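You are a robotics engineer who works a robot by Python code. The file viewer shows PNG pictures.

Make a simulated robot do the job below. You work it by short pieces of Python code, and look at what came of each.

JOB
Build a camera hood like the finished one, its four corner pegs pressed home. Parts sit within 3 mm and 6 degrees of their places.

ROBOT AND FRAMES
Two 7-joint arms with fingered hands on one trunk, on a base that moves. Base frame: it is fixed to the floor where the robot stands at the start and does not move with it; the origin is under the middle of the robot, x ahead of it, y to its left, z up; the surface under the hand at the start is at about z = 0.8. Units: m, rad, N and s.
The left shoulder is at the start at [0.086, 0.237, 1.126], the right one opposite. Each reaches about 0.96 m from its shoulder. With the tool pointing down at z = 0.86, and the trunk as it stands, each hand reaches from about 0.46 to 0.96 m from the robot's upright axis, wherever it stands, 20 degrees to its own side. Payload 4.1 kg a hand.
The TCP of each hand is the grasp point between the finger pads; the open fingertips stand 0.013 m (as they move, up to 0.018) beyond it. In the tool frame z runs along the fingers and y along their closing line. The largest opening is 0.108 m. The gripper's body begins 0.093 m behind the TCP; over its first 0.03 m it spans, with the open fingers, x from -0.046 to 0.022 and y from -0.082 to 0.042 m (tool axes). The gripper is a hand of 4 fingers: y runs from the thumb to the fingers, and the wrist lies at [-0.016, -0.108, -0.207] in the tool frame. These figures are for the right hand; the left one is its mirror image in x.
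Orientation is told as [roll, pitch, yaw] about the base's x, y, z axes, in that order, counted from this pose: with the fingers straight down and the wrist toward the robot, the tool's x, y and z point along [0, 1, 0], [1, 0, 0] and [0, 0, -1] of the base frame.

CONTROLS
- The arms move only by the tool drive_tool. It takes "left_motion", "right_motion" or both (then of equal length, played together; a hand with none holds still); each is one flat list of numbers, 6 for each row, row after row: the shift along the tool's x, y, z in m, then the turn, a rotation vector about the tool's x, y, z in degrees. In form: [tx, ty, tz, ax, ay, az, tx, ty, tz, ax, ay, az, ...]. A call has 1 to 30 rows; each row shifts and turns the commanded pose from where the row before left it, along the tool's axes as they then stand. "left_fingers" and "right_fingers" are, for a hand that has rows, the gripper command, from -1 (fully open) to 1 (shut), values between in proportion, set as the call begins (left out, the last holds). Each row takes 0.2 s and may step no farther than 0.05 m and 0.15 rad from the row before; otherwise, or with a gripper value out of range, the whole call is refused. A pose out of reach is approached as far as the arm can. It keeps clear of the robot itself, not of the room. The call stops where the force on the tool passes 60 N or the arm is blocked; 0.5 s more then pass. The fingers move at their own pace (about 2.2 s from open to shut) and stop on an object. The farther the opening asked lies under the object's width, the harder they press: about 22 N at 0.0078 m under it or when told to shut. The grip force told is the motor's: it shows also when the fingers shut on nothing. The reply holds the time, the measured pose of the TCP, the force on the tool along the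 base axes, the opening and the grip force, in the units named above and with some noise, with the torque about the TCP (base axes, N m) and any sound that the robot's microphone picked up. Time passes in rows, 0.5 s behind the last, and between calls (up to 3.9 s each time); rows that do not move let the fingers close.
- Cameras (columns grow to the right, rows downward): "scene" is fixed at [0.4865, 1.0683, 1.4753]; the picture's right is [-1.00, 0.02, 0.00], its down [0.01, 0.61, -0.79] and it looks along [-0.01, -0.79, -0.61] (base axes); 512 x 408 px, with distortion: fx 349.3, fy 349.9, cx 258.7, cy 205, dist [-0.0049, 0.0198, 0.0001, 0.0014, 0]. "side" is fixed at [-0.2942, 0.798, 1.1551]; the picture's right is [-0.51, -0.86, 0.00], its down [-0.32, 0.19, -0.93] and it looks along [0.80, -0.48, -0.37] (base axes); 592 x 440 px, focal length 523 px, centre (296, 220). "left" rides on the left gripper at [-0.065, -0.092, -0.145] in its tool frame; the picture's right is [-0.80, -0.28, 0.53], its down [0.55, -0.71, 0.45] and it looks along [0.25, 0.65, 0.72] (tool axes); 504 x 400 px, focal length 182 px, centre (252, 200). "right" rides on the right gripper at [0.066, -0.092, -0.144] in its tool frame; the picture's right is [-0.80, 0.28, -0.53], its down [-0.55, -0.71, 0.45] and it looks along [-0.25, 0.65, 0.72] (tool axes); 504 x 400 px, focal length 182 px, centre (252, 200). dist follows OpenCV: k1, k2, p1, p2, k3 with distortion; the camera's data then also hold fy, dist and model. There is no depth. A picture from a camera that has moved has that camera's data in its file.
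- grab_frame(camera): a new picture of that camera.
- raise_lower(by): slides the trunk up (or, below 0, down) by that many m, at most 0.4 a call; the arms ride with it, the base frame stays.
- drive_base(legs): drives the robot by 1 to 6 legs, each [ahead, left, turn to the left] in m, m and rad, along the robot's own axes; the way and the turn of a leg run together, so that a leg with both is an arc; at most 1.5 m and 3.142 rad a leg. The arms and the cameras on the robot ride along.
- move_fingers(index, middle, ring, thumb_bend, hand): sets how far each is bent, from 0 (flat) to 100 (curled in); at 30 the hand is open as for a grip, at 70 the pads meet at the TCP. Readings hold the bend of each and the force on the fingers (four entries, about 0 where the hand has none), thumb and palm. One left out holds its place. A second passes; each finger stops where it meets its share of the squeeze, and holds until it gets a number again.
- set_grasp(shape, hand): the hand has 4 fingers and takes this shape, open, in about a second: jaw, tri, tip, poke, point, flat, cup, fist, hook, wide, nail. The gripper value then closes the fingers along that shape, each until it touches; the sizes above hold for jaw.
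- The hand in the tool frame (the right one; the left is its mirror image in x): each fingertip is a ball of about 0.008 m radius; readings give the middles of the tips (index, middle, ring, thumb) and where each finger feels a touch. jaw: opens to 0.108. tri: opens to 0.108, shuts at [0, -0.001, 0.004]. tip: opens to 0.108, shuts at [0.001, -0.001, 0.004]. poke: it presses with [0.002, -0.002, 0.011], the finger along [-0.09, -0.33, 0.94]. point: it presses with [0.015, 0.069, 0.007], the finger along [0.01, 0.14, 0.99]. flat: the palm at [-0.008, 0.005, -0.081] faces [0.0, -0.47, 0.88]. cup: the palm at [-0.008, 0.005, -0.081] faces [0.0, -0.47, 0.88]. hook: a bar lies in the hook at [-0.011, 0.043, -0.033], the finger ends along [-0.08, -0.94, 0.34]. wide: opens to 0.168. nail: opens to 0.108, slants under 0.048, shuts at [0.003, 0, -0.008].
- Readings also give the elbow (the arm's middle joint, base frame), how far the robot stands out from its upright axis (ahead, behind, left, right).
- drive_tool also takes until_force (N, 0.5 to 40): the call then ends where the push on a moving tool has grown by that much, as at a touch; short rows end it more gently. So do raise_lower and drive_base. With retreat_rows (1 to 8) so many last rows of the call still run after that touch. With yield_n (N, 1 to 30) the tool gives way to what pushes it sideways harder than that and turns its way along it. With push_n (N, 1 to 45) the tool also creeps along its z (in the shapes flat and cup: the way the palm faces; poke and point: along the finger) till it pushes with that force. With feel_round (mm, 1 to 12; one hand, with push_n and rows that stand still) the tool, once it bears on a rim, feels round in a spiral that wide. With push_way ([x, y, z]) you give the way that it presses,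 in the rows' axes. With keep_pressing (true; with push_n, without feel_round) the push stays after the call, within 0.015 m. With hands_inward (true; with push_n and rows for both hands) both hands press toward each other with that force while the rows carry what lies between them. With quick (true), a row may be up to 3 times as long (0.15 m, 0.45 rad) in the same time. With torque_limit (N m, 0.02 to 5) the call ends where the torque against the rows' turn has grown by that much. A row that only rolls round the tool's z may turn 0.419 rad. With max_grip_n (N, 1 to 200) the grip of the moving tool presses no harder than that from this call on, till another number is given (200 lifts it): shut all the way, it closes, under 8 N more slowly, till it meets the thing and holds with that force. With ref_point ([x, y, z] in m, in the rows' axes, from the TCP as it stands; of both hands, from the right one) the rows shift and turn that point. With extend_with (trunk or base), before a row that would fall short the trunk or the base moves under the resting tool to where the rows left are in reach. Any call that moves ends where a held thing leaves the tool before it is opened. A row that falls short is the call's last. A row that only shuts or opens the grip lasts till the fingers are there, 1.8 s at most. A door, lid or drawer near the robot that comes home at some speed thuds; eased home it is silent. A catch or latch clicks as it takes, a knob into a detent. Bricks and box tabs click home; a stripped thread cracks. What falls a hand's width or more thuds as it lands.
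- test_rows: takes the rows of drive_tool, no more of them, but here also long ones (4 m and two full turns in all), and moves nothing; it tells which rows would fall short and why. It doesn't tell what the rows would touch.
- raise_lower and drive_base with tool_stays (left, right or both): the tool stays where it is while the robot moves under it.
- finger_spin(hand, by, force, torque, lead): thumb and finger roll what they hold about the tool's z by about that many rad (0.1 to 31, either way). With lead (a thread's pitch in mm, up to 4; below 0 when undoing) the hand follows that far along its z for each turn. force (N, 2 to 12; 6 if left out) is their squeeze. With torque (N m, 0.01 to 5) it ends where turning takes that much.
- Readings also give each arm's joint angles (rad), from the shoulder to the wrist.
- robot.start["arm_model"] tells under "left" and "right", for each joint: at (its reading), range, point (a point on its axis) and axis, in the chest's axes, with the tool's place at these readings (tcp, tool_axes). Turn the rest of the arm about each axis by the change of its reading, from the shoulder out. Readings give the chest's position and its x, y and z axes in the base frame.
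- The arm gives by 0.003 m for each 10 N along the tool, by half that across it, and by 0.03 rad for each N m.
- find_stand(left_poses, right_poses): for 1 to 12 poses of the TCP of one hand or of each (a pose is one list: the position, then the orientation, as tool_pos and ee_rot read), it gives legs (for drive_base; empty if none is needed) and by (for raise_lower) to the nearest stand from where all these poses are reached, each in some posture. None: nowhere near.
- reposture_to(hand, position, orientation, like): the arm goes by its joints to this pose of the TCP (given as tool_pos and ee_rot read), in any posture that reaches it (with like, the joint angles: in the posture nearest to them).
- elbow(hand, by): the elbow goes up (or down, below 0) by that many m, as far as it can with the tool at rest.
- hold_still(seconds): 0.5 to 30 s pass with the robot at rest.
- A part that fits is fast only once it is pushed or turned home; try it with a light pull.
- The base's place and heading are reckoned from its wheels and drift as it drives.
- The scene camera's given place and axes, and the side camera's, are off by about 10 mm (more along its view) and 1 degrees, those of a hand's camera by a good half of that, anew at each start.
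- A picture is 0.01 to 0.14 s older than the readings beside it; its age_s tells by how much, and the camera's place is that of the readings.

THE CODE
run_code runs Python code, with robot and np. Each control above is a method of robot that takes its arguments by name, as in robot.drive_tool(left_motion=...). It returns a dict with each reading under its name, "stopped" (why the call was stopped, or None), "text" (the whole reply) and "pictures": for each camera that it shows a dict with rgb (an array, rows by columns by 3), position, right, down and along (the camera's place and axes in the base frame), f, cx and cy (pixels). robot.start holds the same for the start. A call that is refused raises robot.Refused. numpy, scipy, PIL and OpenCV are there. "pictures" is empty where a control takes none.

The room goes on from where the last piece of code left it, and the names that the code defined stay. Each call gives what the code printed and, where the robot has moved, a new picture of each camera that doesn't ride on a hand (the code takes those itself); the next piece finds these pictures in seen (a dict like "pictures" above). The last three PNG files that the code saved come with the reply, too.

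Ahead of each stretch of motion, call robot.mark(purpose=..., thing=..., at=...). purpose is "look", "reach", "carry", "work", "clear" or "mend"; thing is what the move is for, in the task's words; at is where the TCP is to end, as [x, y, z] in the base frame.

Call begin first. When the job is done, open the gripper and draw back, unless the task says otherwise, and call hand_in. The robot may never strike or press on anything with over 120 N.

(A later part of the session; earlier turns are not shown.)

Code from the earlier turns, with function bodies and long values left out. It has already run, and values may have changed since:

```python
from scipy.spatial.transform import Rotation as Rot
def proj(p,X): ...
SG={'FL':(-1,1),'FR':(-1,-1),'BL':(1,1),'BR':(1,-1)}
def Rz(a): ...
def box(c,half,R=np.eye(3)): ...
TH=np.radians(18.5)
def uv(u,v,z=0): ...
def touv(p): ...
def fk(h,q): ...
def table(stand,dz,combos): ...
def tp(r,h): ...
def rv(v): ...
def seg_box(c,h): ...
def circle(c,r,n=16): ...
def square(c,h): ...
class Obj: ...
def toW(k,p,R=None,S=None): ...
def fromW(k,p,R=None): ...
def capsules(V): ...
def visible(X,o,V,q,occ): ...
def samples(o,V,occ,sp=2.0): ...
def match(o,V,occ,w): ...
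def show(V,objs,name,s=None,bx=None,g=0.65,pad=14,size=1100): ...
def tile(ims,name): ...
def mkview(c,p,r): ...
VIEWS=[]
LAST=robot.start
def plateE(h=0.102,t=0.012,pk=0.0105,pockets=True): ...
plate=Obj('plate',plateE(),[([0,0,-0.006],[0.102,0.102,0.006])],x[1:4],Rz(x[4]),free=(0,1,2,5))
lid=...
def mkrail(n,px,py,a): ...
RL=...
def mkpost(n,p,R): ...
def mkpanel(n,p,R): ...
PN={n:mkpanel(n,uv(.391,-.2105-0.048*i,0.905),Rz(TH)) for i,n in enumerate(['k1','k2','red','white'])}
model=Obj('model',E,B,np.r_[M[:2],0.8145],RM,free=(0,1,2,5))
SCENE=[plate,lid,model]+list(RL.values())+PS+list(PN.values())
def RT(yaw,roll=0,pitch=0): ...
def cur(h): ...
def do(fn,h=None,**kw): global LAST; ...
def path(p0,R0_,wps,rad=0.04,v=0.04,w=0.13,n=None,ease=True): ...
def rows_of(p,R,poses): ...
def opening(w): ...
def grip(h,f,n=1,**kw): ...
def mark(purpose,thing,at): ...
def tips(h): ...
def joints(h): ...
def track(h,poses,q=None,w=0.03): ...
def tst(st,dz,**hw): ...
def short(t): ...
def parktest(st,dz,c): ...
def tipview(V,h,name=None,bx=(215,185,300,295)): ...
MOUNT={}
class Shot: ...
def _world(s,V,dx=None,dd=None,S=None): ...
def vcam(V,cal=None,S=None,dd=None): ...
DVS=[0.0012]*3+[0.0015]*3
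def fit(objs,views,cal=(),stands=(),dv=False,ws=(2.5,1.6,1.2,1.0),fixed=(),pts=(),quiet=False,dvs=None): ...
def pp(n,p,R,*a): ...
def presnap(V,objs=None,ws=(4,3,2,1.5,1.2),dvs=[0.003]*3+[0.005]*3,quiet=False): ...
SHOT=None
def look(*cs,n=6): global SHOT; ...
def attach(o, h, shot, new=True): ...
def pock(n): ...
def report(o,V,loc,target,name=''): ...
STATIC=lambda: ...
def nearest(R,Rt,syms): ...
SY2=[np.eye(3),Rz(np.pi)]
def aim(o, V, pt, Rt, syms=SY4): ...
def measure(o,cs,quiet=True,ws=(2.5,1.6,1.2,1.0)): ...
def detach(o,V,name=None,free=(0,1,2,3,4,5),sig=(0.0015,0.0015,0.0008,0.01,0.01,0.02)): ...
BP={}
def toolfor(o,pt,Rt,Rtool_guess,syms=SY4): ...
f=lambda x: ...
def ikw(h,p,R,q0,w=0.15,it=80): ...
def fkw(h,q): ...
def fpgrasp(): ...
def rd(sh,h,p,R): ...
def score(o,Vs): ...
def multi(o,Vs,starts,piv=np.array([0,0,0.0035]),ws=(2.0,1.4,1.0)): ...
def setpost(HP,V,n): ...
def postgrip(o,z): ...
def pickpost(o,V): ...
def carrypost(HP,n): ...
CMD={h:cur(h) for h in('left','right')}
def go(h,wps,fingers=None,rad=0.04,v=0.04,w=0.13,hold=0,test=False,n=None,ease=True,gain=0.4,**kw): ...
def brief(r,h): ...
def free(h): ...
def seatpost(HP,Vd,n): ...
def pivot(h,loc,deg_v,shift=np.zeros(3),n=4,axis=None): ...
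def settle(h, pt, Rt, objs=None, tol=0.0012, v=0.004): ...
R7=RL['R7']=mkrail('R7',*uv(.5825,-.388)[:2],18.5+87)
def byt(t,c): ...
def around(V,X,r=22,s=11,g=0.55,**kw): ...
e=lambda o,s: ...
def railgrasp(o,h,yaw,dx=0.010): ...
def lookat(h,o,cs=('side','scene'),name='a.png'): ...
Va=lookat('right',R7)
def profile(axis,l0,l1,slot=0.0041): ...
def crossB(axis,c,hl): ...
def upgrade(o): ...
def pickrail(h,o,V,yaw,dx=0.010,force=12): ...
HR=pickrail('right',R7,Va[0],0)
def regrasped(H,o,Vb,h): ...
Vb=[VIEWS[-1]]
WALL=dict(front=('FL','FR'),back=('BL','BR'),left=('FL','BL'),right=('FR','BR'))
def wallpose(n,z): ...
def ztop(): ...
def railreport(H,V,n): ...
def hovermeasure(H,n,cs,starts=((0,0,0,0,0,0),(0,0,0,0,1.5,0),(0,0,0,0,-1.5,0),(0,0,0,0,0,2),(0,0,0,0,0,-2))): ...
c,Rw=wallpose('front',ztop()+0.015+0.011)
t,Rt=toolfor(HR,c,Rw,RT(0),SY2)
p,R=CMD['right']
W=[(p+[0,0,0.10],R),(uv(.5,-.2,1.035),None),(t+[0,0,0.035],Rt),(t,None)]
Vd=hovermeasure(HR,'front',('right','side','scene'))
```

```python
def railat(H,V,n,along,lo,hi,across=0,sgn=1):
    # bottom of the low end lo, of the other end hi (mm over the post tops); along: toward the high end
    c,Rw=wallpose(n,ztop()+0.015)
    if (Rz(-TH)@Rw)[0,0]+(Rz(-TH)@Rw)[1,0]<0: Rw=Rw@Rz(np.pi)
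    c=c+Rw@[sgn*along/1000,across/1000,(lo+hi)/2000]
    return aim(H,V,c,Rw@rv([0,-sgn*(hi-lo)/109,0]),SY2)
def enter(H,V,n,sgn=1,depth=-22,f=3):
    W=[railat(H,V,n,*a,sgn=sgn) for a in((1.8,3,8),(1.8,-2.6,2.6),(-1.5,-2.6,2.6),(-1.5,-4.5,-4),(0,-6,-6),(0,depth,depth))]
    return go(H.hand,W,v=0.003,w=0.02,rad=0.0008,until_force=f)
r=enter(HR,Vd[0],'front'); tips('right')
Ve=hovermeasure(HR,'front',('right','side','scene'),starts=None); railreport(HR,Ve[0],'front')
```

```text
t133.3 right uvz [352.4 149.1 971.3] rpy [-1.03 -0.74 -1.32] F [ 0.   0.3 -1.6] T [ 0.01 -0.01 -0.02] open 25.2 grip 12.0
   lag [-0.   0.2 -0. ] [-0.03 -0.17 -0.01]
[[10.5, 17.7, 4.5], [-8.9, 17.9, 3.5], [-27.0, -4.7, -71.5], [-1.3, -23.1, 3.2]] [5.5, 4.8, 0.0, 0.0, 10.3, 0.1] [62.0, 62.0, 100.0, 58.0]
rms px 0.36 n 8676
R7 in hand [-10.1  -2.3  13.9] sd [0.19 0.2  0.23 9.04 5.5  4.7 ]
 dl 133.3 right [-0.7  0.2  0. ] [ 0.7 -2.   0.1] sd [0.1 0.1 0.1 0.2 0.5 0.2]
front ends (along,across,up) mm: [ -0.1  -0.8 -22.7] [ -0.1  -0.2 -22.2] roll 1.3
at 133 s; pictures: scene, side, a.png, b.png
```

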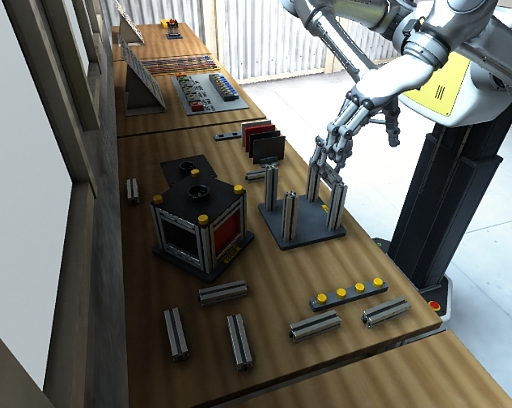

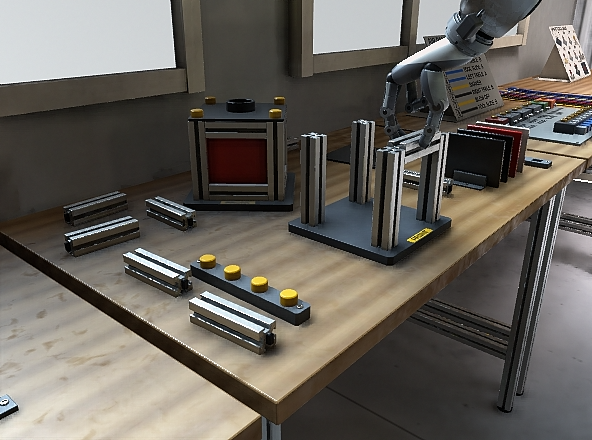

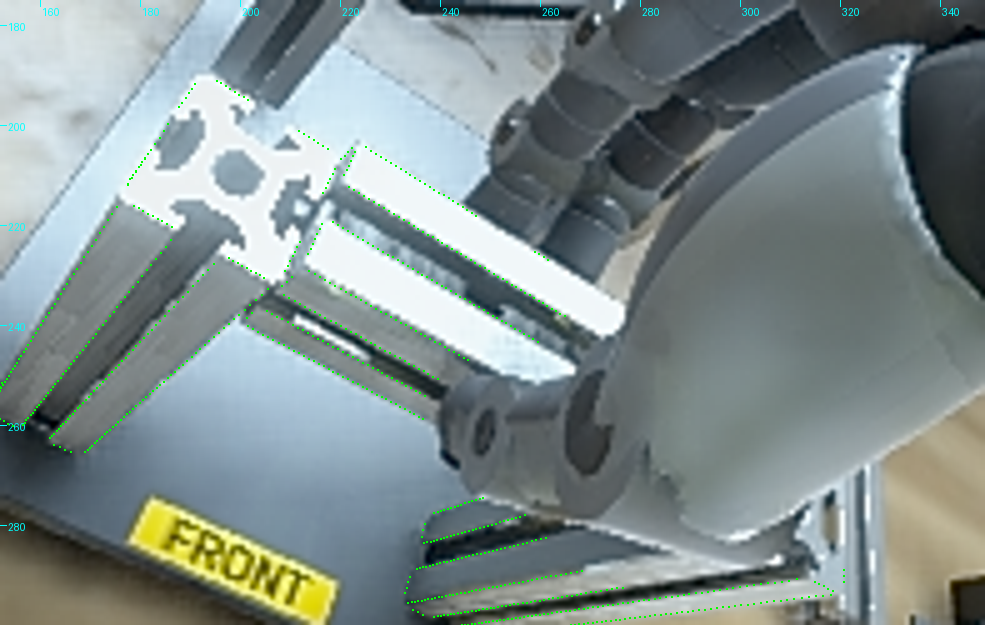

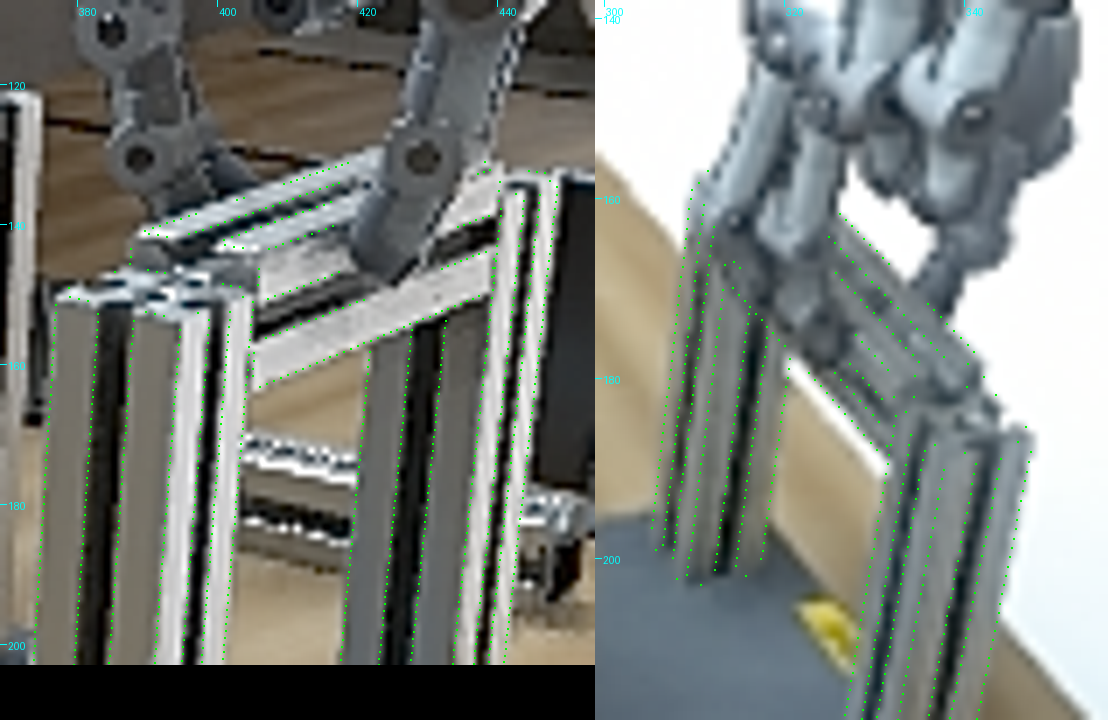

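```python
W=[railat(HR,Ve[0],'front',0,z,z) for z in(-35,-118)]
r=go('right',W,v=0.012,rad=0.004,until_force=4); tips('right'); joints('right')
Vf=hovermeasure(HR,'front',('right','side','scene'),starts=None); railreport(HR,Vf[0],'front')
fit([BP['FL'],BP['FR']],Vf)
```

```text
t137.7 right uvz [351.6 150.5 875.4] rpy [-1.09 -2.12 -1.26] F [ 0.6 -0.2 -0.7] T [-0.01 -0.01 -0.04] open 24.7 grip 11.2
   lag [-0.1  1.2 -0.4] [ 0.12 -0.09  0.35]
[[8.5, 17.3, 3.9], [-8.9, 17.9, 3.5], [-27.0, -4.7, -71.5], [-1.3, -23.1, 3.2]] [6.2, 4.3, 0.1, 0.0, 10.4, 0.0] [63.0, 62.0, 100.0, 58.0]
right q [ 1.728  0.171 -1.834  1.812 -2.224  1.367 -0.899] marg [1.24 0.57 0.73 0.7  0.64 0.64 2.1 ] elbow [ 0.347 -0.089  1.294] chest [-0.1232, 0.0119, 1.2463] [-0.1294, 0.0093, 0.334]
rms px 0.38 n 8335
R7 in hand [-10.   -2.3  14.1] sd [0.35 0.21 0.26 9.94 7.24 4.92]
 dl 137.7 right [-0.8 -0.5 -0.7] [-0.3 -0.8 -0.5] sd [0.1 0.1 0.1 0.3 0.4 0.2]
front ends (along,across,up) mm: [   0.7   -0.2 -120. ] [   0.7    0.6 -118.5] roll -0.7
rms px 0.38 n 1118
FL      uvz [348.1 209.5 965.3] rpy [-0.03 -0.32  0.3 ] sd [0.18 0.09 0.11 1.23 1.69 6.05]
FR      uvz [349.2  69.1 965.7] rpy [-0.24 -0.13  0.01] sd [ 0.47  0.59  0.45  5.43  4.43 11.58]
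at 138 s; pictures: scene, side, a.png, b.png
```

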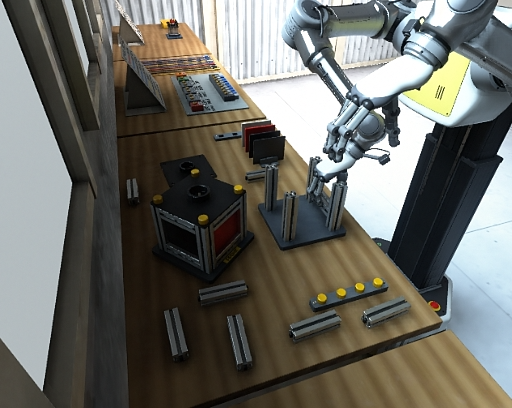

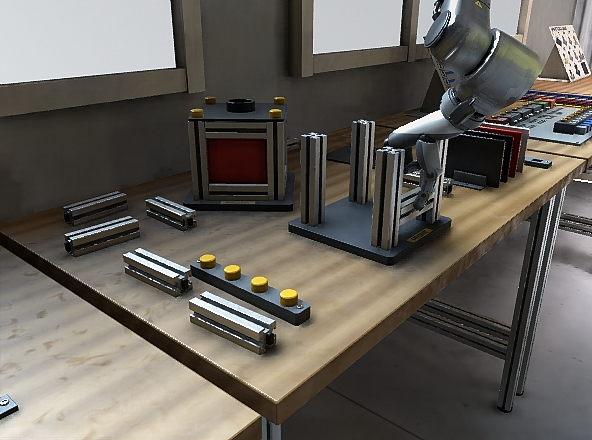

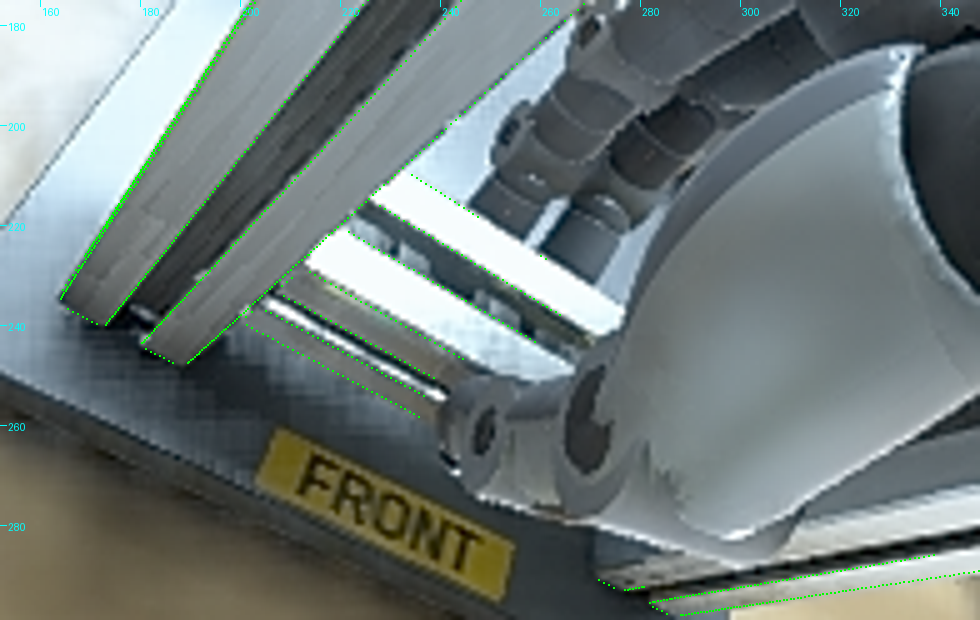

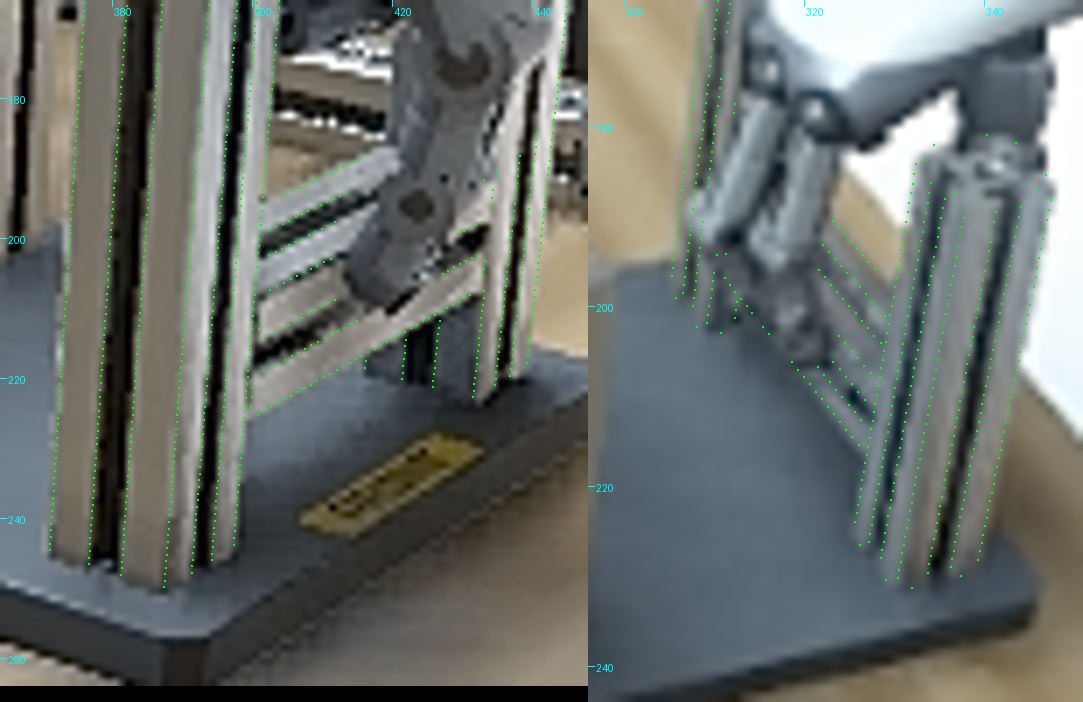

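```python
def lowerhome(H,V,n,z1,z2,f=4):
    # keep the hand's attitude, only centre it and go down
    h=H.hand; p,R=H.world(V); c,Rw=wallpose(n,ztop()+0.015); e=c-p; t=toW(V['shot'].stand,V['shot'].tool[h][0]); Q=CMD[h][1]
    return go(h,[(t+e+[0,0,z1/1000],Q),(t+e+[0,0,z2/1000],Q)],v=0.005,rad=0.002,until_force=f)
r=lowerhome(HR,Vf[0],'front',-128,-152.5); tips('right')
Vg=hovermeasure(HR,'front',('right','side','scene'),starts=None); railreport(HR,Vg[0],'front')
zz=HR.world(Vg[0])[0][2]-0.015-ztop()
if zz<-0.147:
    mark('clear','front bottom rail',cur('right')[0]+[0,0,0.17])
    grip('right',opening(0.046)); tips('right'); free('right')
```

```text
t140.1 right uvz [350.7 149.  845.7] rpy [-1.09 -2.12 -1.43] F [-0.2  0.3  0.1] T [-0.03  0.03 -0.01] open 25.4 grip 12.2
   > stopped in row 9 (right hand): the force on the tool changed by as much as was asked; the commanded pose now lies on the row's line, as far along as the tool got
   lag [-0.8 -1.   0. ] [ 0.07 -0.06  0.04]
[[8.0, 18.1, 4.4], [-8.9, 17.9, 3.5], [-27.0, -4.7, -71.5], [-1.3, -23.1, 3.2]] [5.4, 4.9, 0.0, 0.0, 9.9, 0.0] [62.0, 62.0, 100.0, 58.0]
rms px 0.38 n 7670
R7 in hand [-9.5 -2.4 13.7] sd [0.39 0.22 0.26 9.57 8.01 5.57]
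 dl 140.1 right [ 0.2 -0.1 -1.1] [0.3 0.9 1.5] sd [0.1 0.1 0.  0.3 0.3 0.2]
front ends (along,across,up) mm: [  -0.1   -0.6 -150. ] [  -0.2    0.5 -148.5] roll -0.3
t141.6 right uvz [350.6 149.1 845.6] rpy [-1.09 -2.18 -1.32] F [ 0.1  0.4 -0.4] T [-0.   -0.03  0.  ] open 44.8 grip 0.1
[[10.1, 30.7, 5.1], [-9.8, 30.0, 3.8], [-27.9, -6.5, -60.5], [-2.9, -32.0, 3.5]] [0.0, 0.0, 0.0, 0.0, 0.0, 0.0] [53.0, 53.0, 96.0, 53.0]
at 142 s; pictures: scene, side, a.png, b.png
```

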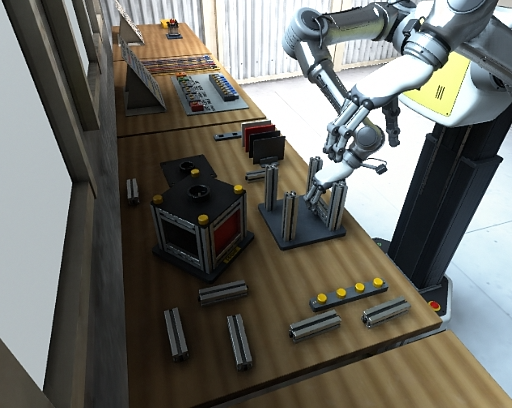

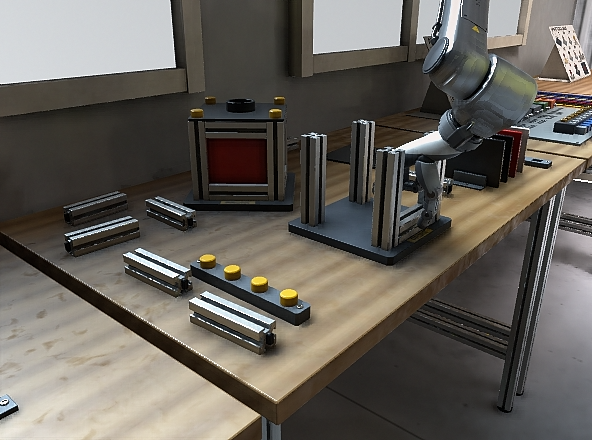

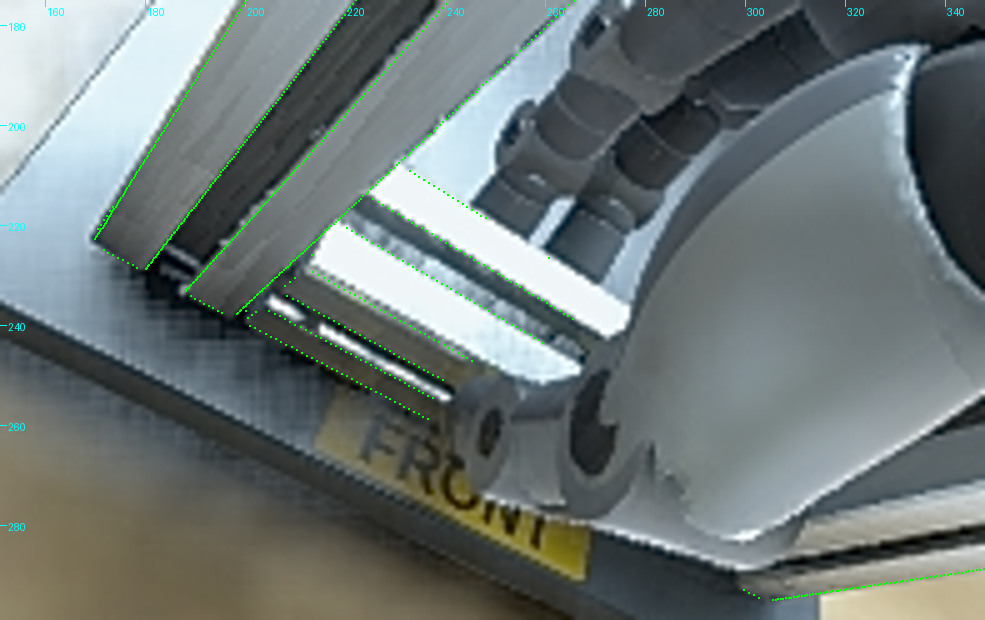

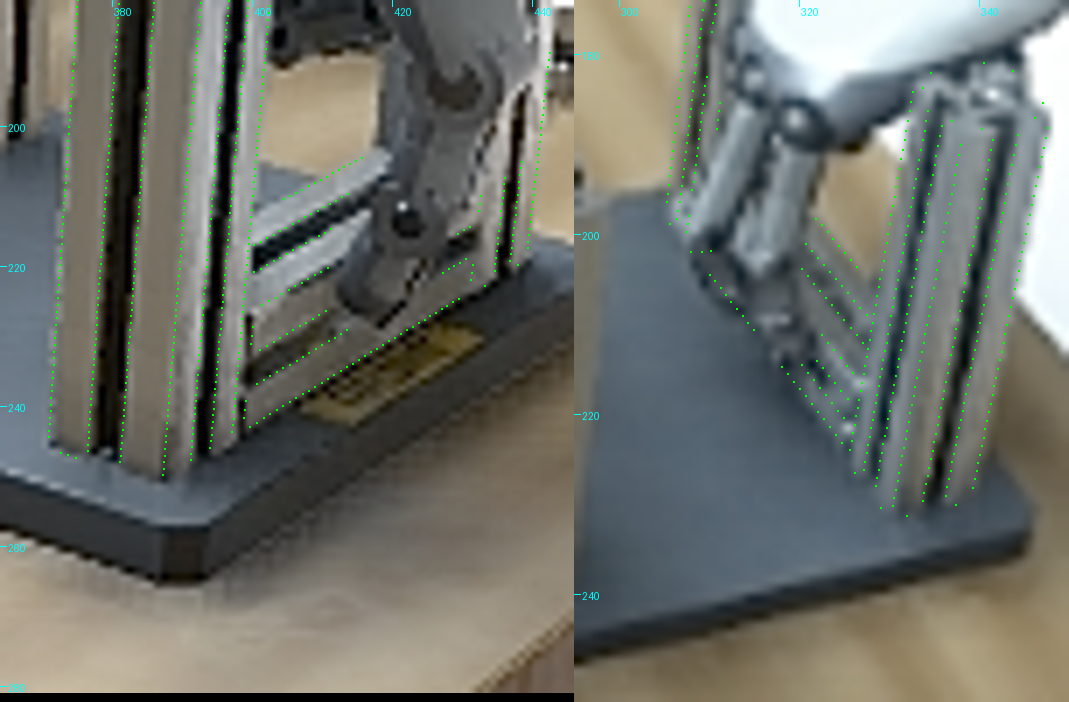

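```python
def setpart(H,V,name,p,R):
    o=detach(H,V,name); o.R=nearest(o.R,R,SY2); o.p=np.array(p); o.prior=(o.p.copy(),o.R.copy()); return o
PARTS={}
PARTS['front_b']=setpart(HR,Vg[0],'Rfront_b',*wallpose('front',plate.p[2]+0.015))
def cambox(V,h):
    t,R=V['shot'].pose(h); c=t+R@MOUNT[h][0]; return box(c,[0.015]*3,R@MOUNT[h][1].T),c
ims=[]
for t,cn in((140.1,'scene'),(72.3,'side'),(52.7,'side')):
    V=byt(t,cn); L,c=cambox(V,'right'); ims.append(around(V,c,r=26,s=9,lines=L))
tile(ims,'a.png')
def go2(W,fingers={},rad=0.04,v=0.045,w=0.13,test=False,gain=0.4,**kw):
    PP={h:path(*CMD[h],W[h],rad,v,w) for h in W}; n=max(len(x) for x in PP.values())
    a={h+'_motion':rows_of(*CMD[h],PP[h])+[0.]*6*(n-len(PP[h])) for h in W}
    if test:
        t=robot.test_rows(**a)['text']
        if 'every row' not in t: print(t)
        return 'every row' in t
    r=do('drive_tool',list(W),**a,**{h+'_fingers':f for h,f in fingers.items()},**kw)
    for h in W:
        m,Q=cur(h); c,C=PP[h][-1]
        if r['stopped']: CMD[h]=(m,Q); continue
        e=Rot.from_matrix(Q@C.T).as_rotvec(); CMD[h]=(c+gain*(m-c),rv(gain*e)@C); print('   lag',h,np.round(touv(m-c)*1000,1),np.round(np.degrees(touv(e)),2))
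    return r
CMD['left']=cur('left')
tg,Rg=railgrasp(RL['R2'],'left',0); p,R=CMD['right']
W=dict(right=[(p+[0,0,0.20],R),(uv(.394,-.308,1.02),RT(-90))],left=[(tg+[0,0,0.12],Rg),(tg+[0,0,0.03],None)])
print(go2(W,test=True))
c,Rw=wallpose('back',1.0)
print(tst((-0.12,0.05,0.6),0,left=[(.705,.471,.828,-4),(.68,.47,.95,-4),(.52,.3,1.04,0),(.489,.13,1.005,0),(.489,.13,.843,0)],right=[(.394,-.308,1.02,-90)]))
```

```text
True
every row is in reach
at 142 s; pictures: scene, side, a.png
```

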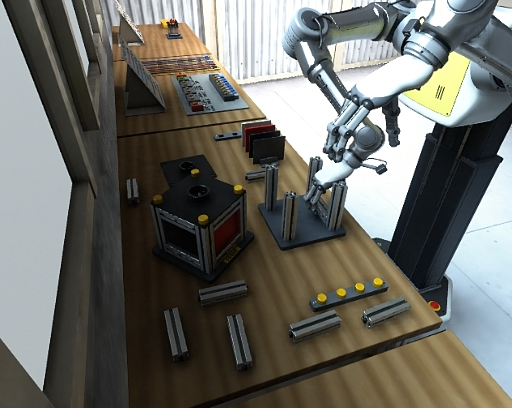

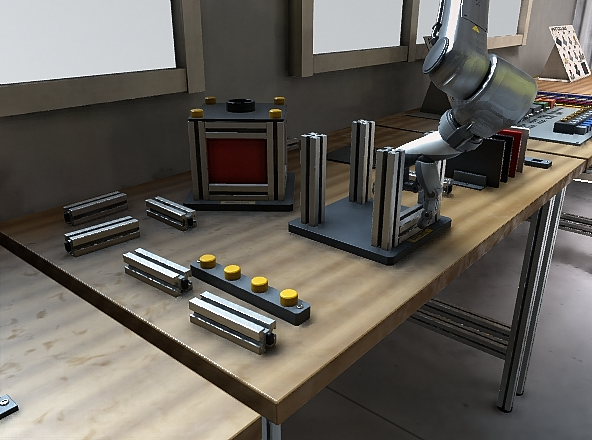

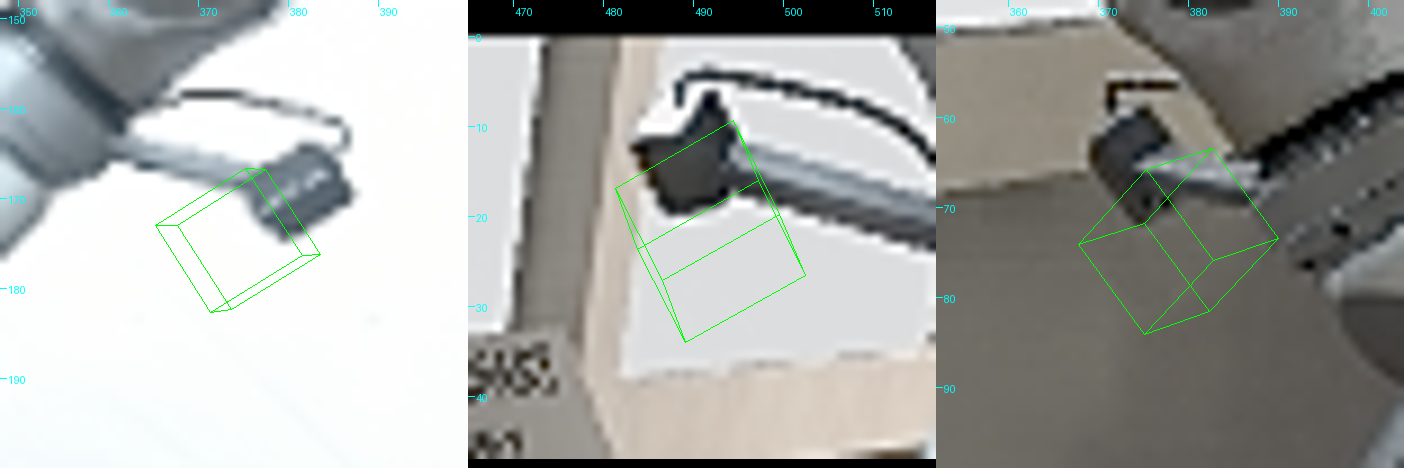

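```python
mark('reach','back bottom rail',tg)
r=do('set_grasp',None,shape='tri',hand='left')
go2(W,fingers=dict(left=opening(0.048),right=opening(0.03))); tips('left');tips('right'); joints('left'); joints('right')
Va=look('left','side','scene','right'); presnap(Va[0]); presnap(Va[3])
show(Va[0],SCENE,'a.png',s=3,bx=(0,0,504,400)); show(Va[3],SCENE,'b.png',s=3,bx=(0,0,504,400))
```

```text
t147.6 right uvz [ 392.3 -306.4 1020.5] rpy [ -0.06  -0.34 -90.13] F [ 0.4 -1.   0.1] T [-0.02  0.01  0.  ] open 31.4 grip 0.0
t147.6 left uvz [702.8 459.5 859.7] rpy [-0.23  0.11 -4.18] F [ 0.2  0.3 -0.7] T [-0.01  0.03  0.01] open 48.2 grip 0.1
   lag right [-1.7  1.6  0.5] [-0.34  0.06 -0.13]
   lag left [-1.3 -1.6  2.1] [-0.22  0.13  0.07]
[[-8.8, 30.9, 3.6], [9.7, 32.2, 3.7], [27.0, -8.2, -60.2], [3.0, -32.0, 3.2]] [0.0, 0.0, 0.0, 0.1, 0.1, 0.0] [52.0, 52.0, 95.0, 53.0]
[[8.9, 21.9, 4.3], [-8.8, 20.8, 4.1], [-26.9, -7.7, -59.0], [-1.3, -23.7, 3.0]] [0.1, 0.0, 0.1, 0.1, 0.1, 0.0] [59.0, 60.0, 95.0, 58.0]
left q [ 0.859  0.737 -0.721  1.045  0.901 -0.885  0.288] marg [2.01 1.14 1.84 1.01 1.96 1.12 2.71] elbow [0.246 0.491 1.093] chest [-0.1212, 0.009, 1.2466] [-0.1294, 0.0093, 0.334]
right q [ 1.763  1.244 -1.922  1.962 -1.723  1.649 -0.546] marg [1.2  1.32 0.64 0.55 1.14 0.36 2.46] elbow [ 0.224 -0.448  1.392] chest [-0.1212, 0.009, 1.2466] [-0.1294, 0.0093, 0.334]
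rms px 0.53 n 1546
 dl 147.6 left [ 0.9 -1.6  0.4] [ 1.9  2.7 -1.2] sd [0.1 0.1 0.2 1.5 1.5 0.7]
rms px 0.44 n 610
 dl 147.6 right [-0.6  2.1  0.9] [-3.6  1.2 -3.3] sd [0.3 0.3 0.4 1.7 1.7 1. ]
at 148 s; pictures: scene, side, a.png, b.png
```

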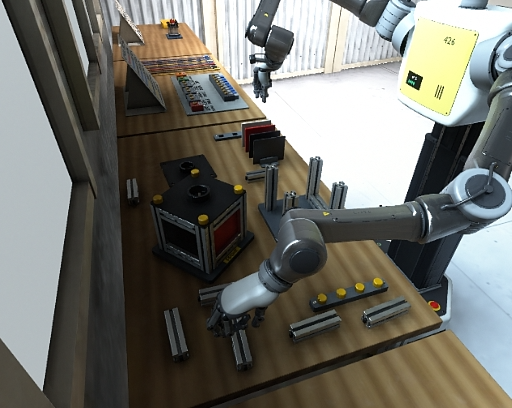

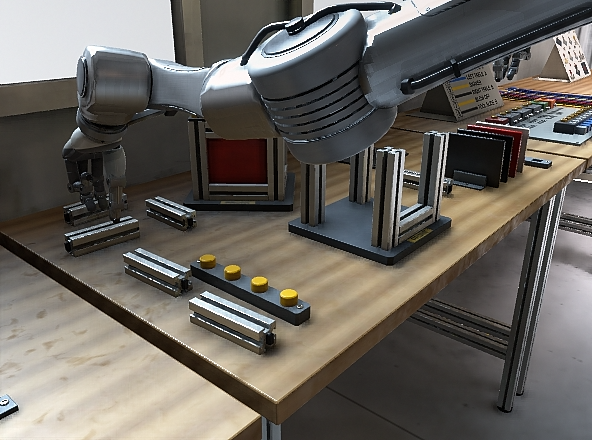

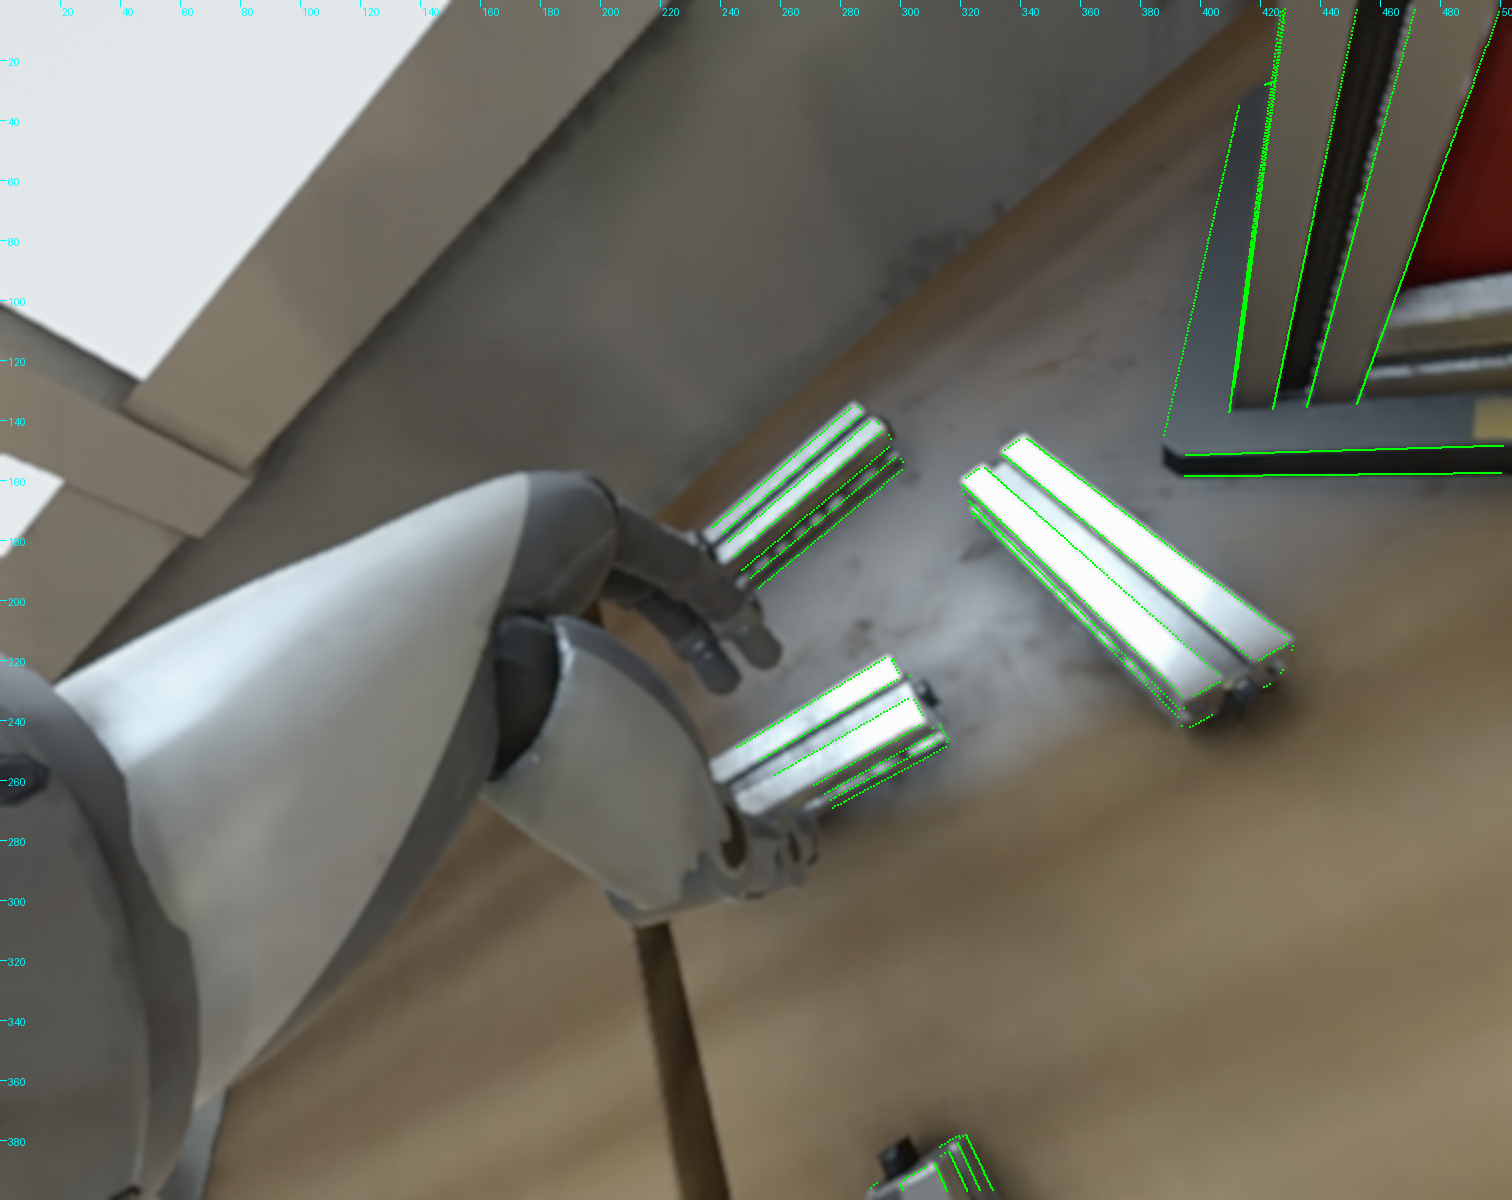

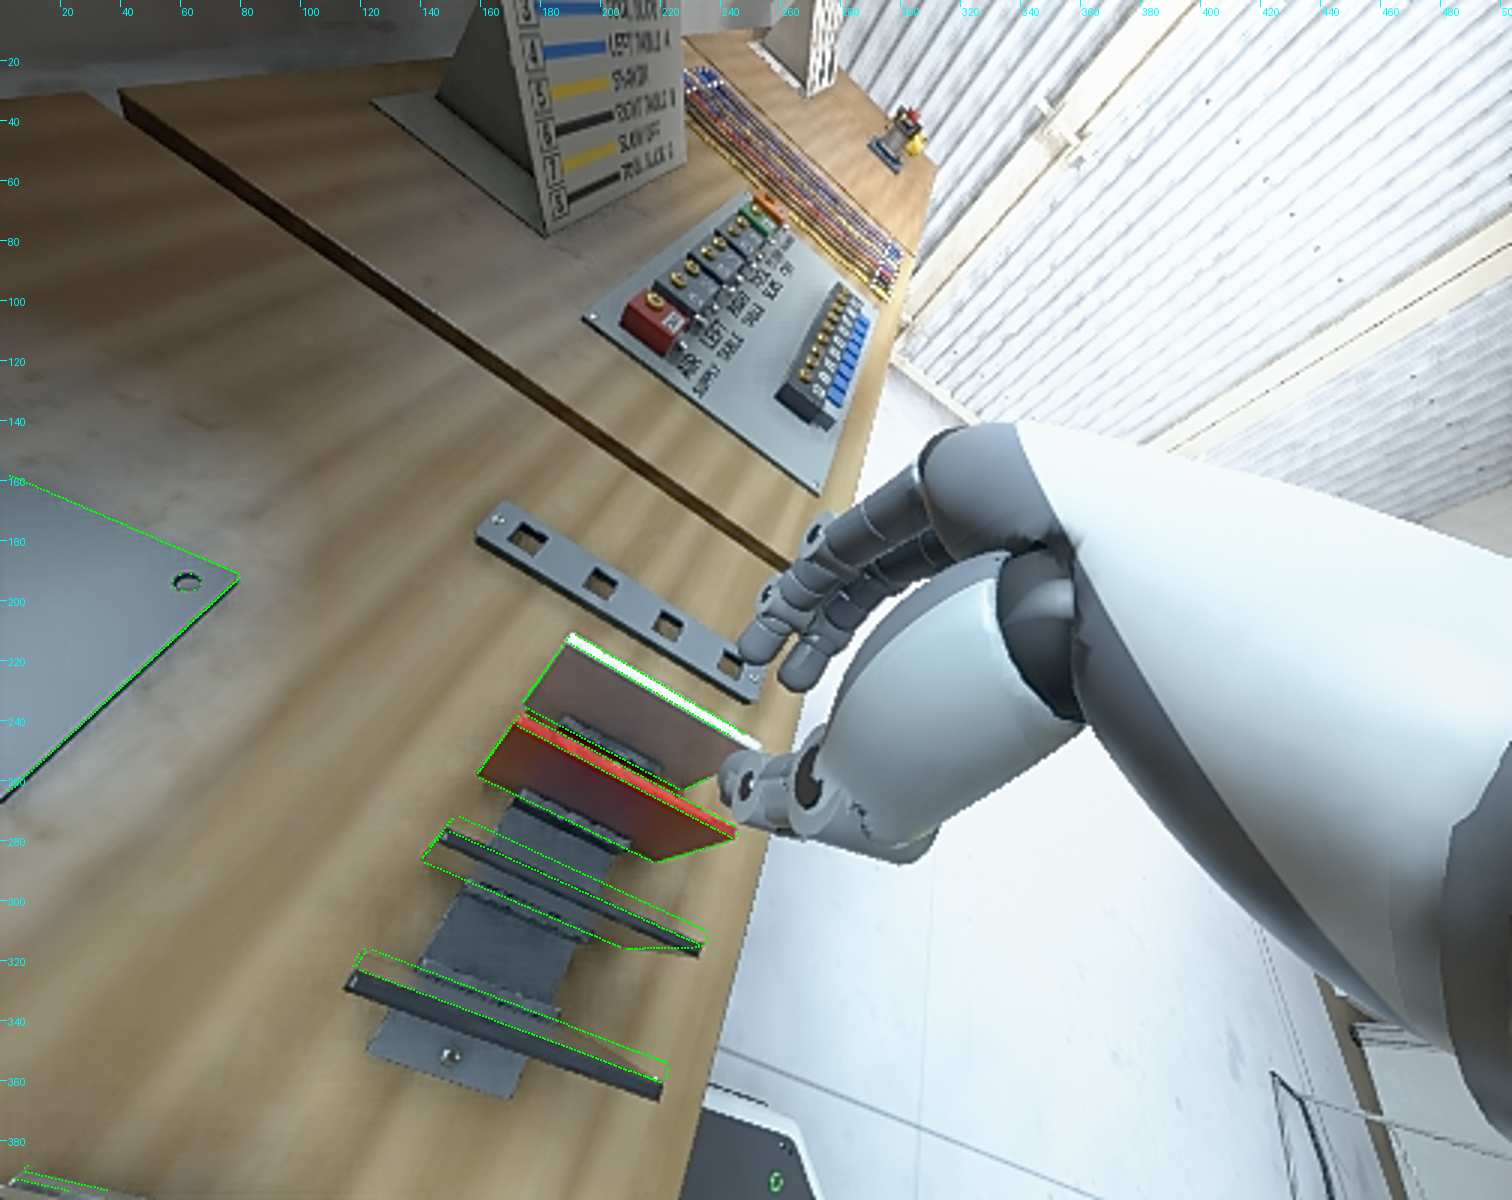

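```python
import inspect,time
print([ (V['cam'],round(V['shot'].r['t'],1)) for V in VIEWS if V['cam']=='left'])
print([V['cam'] for V in Va])
show(Va[0],[x for x in SCENE],'a.png',s=3,bx=(0,0,504,400))
show(Va[2],[x for x in SCENE],'b.png',s=3,bx=(60,40,450,330))
show(Va[1],[x for x in SCENE],'c.png',s=2,bx=(0,0,592,440))
```

```text
[('left', 0), ('left', 4.1), ('left', 32.5), ('left', 147.6)]
['left', 'side', 'scene', 'right']
at 148 s; pictures: a.png, b.png, c.png
```

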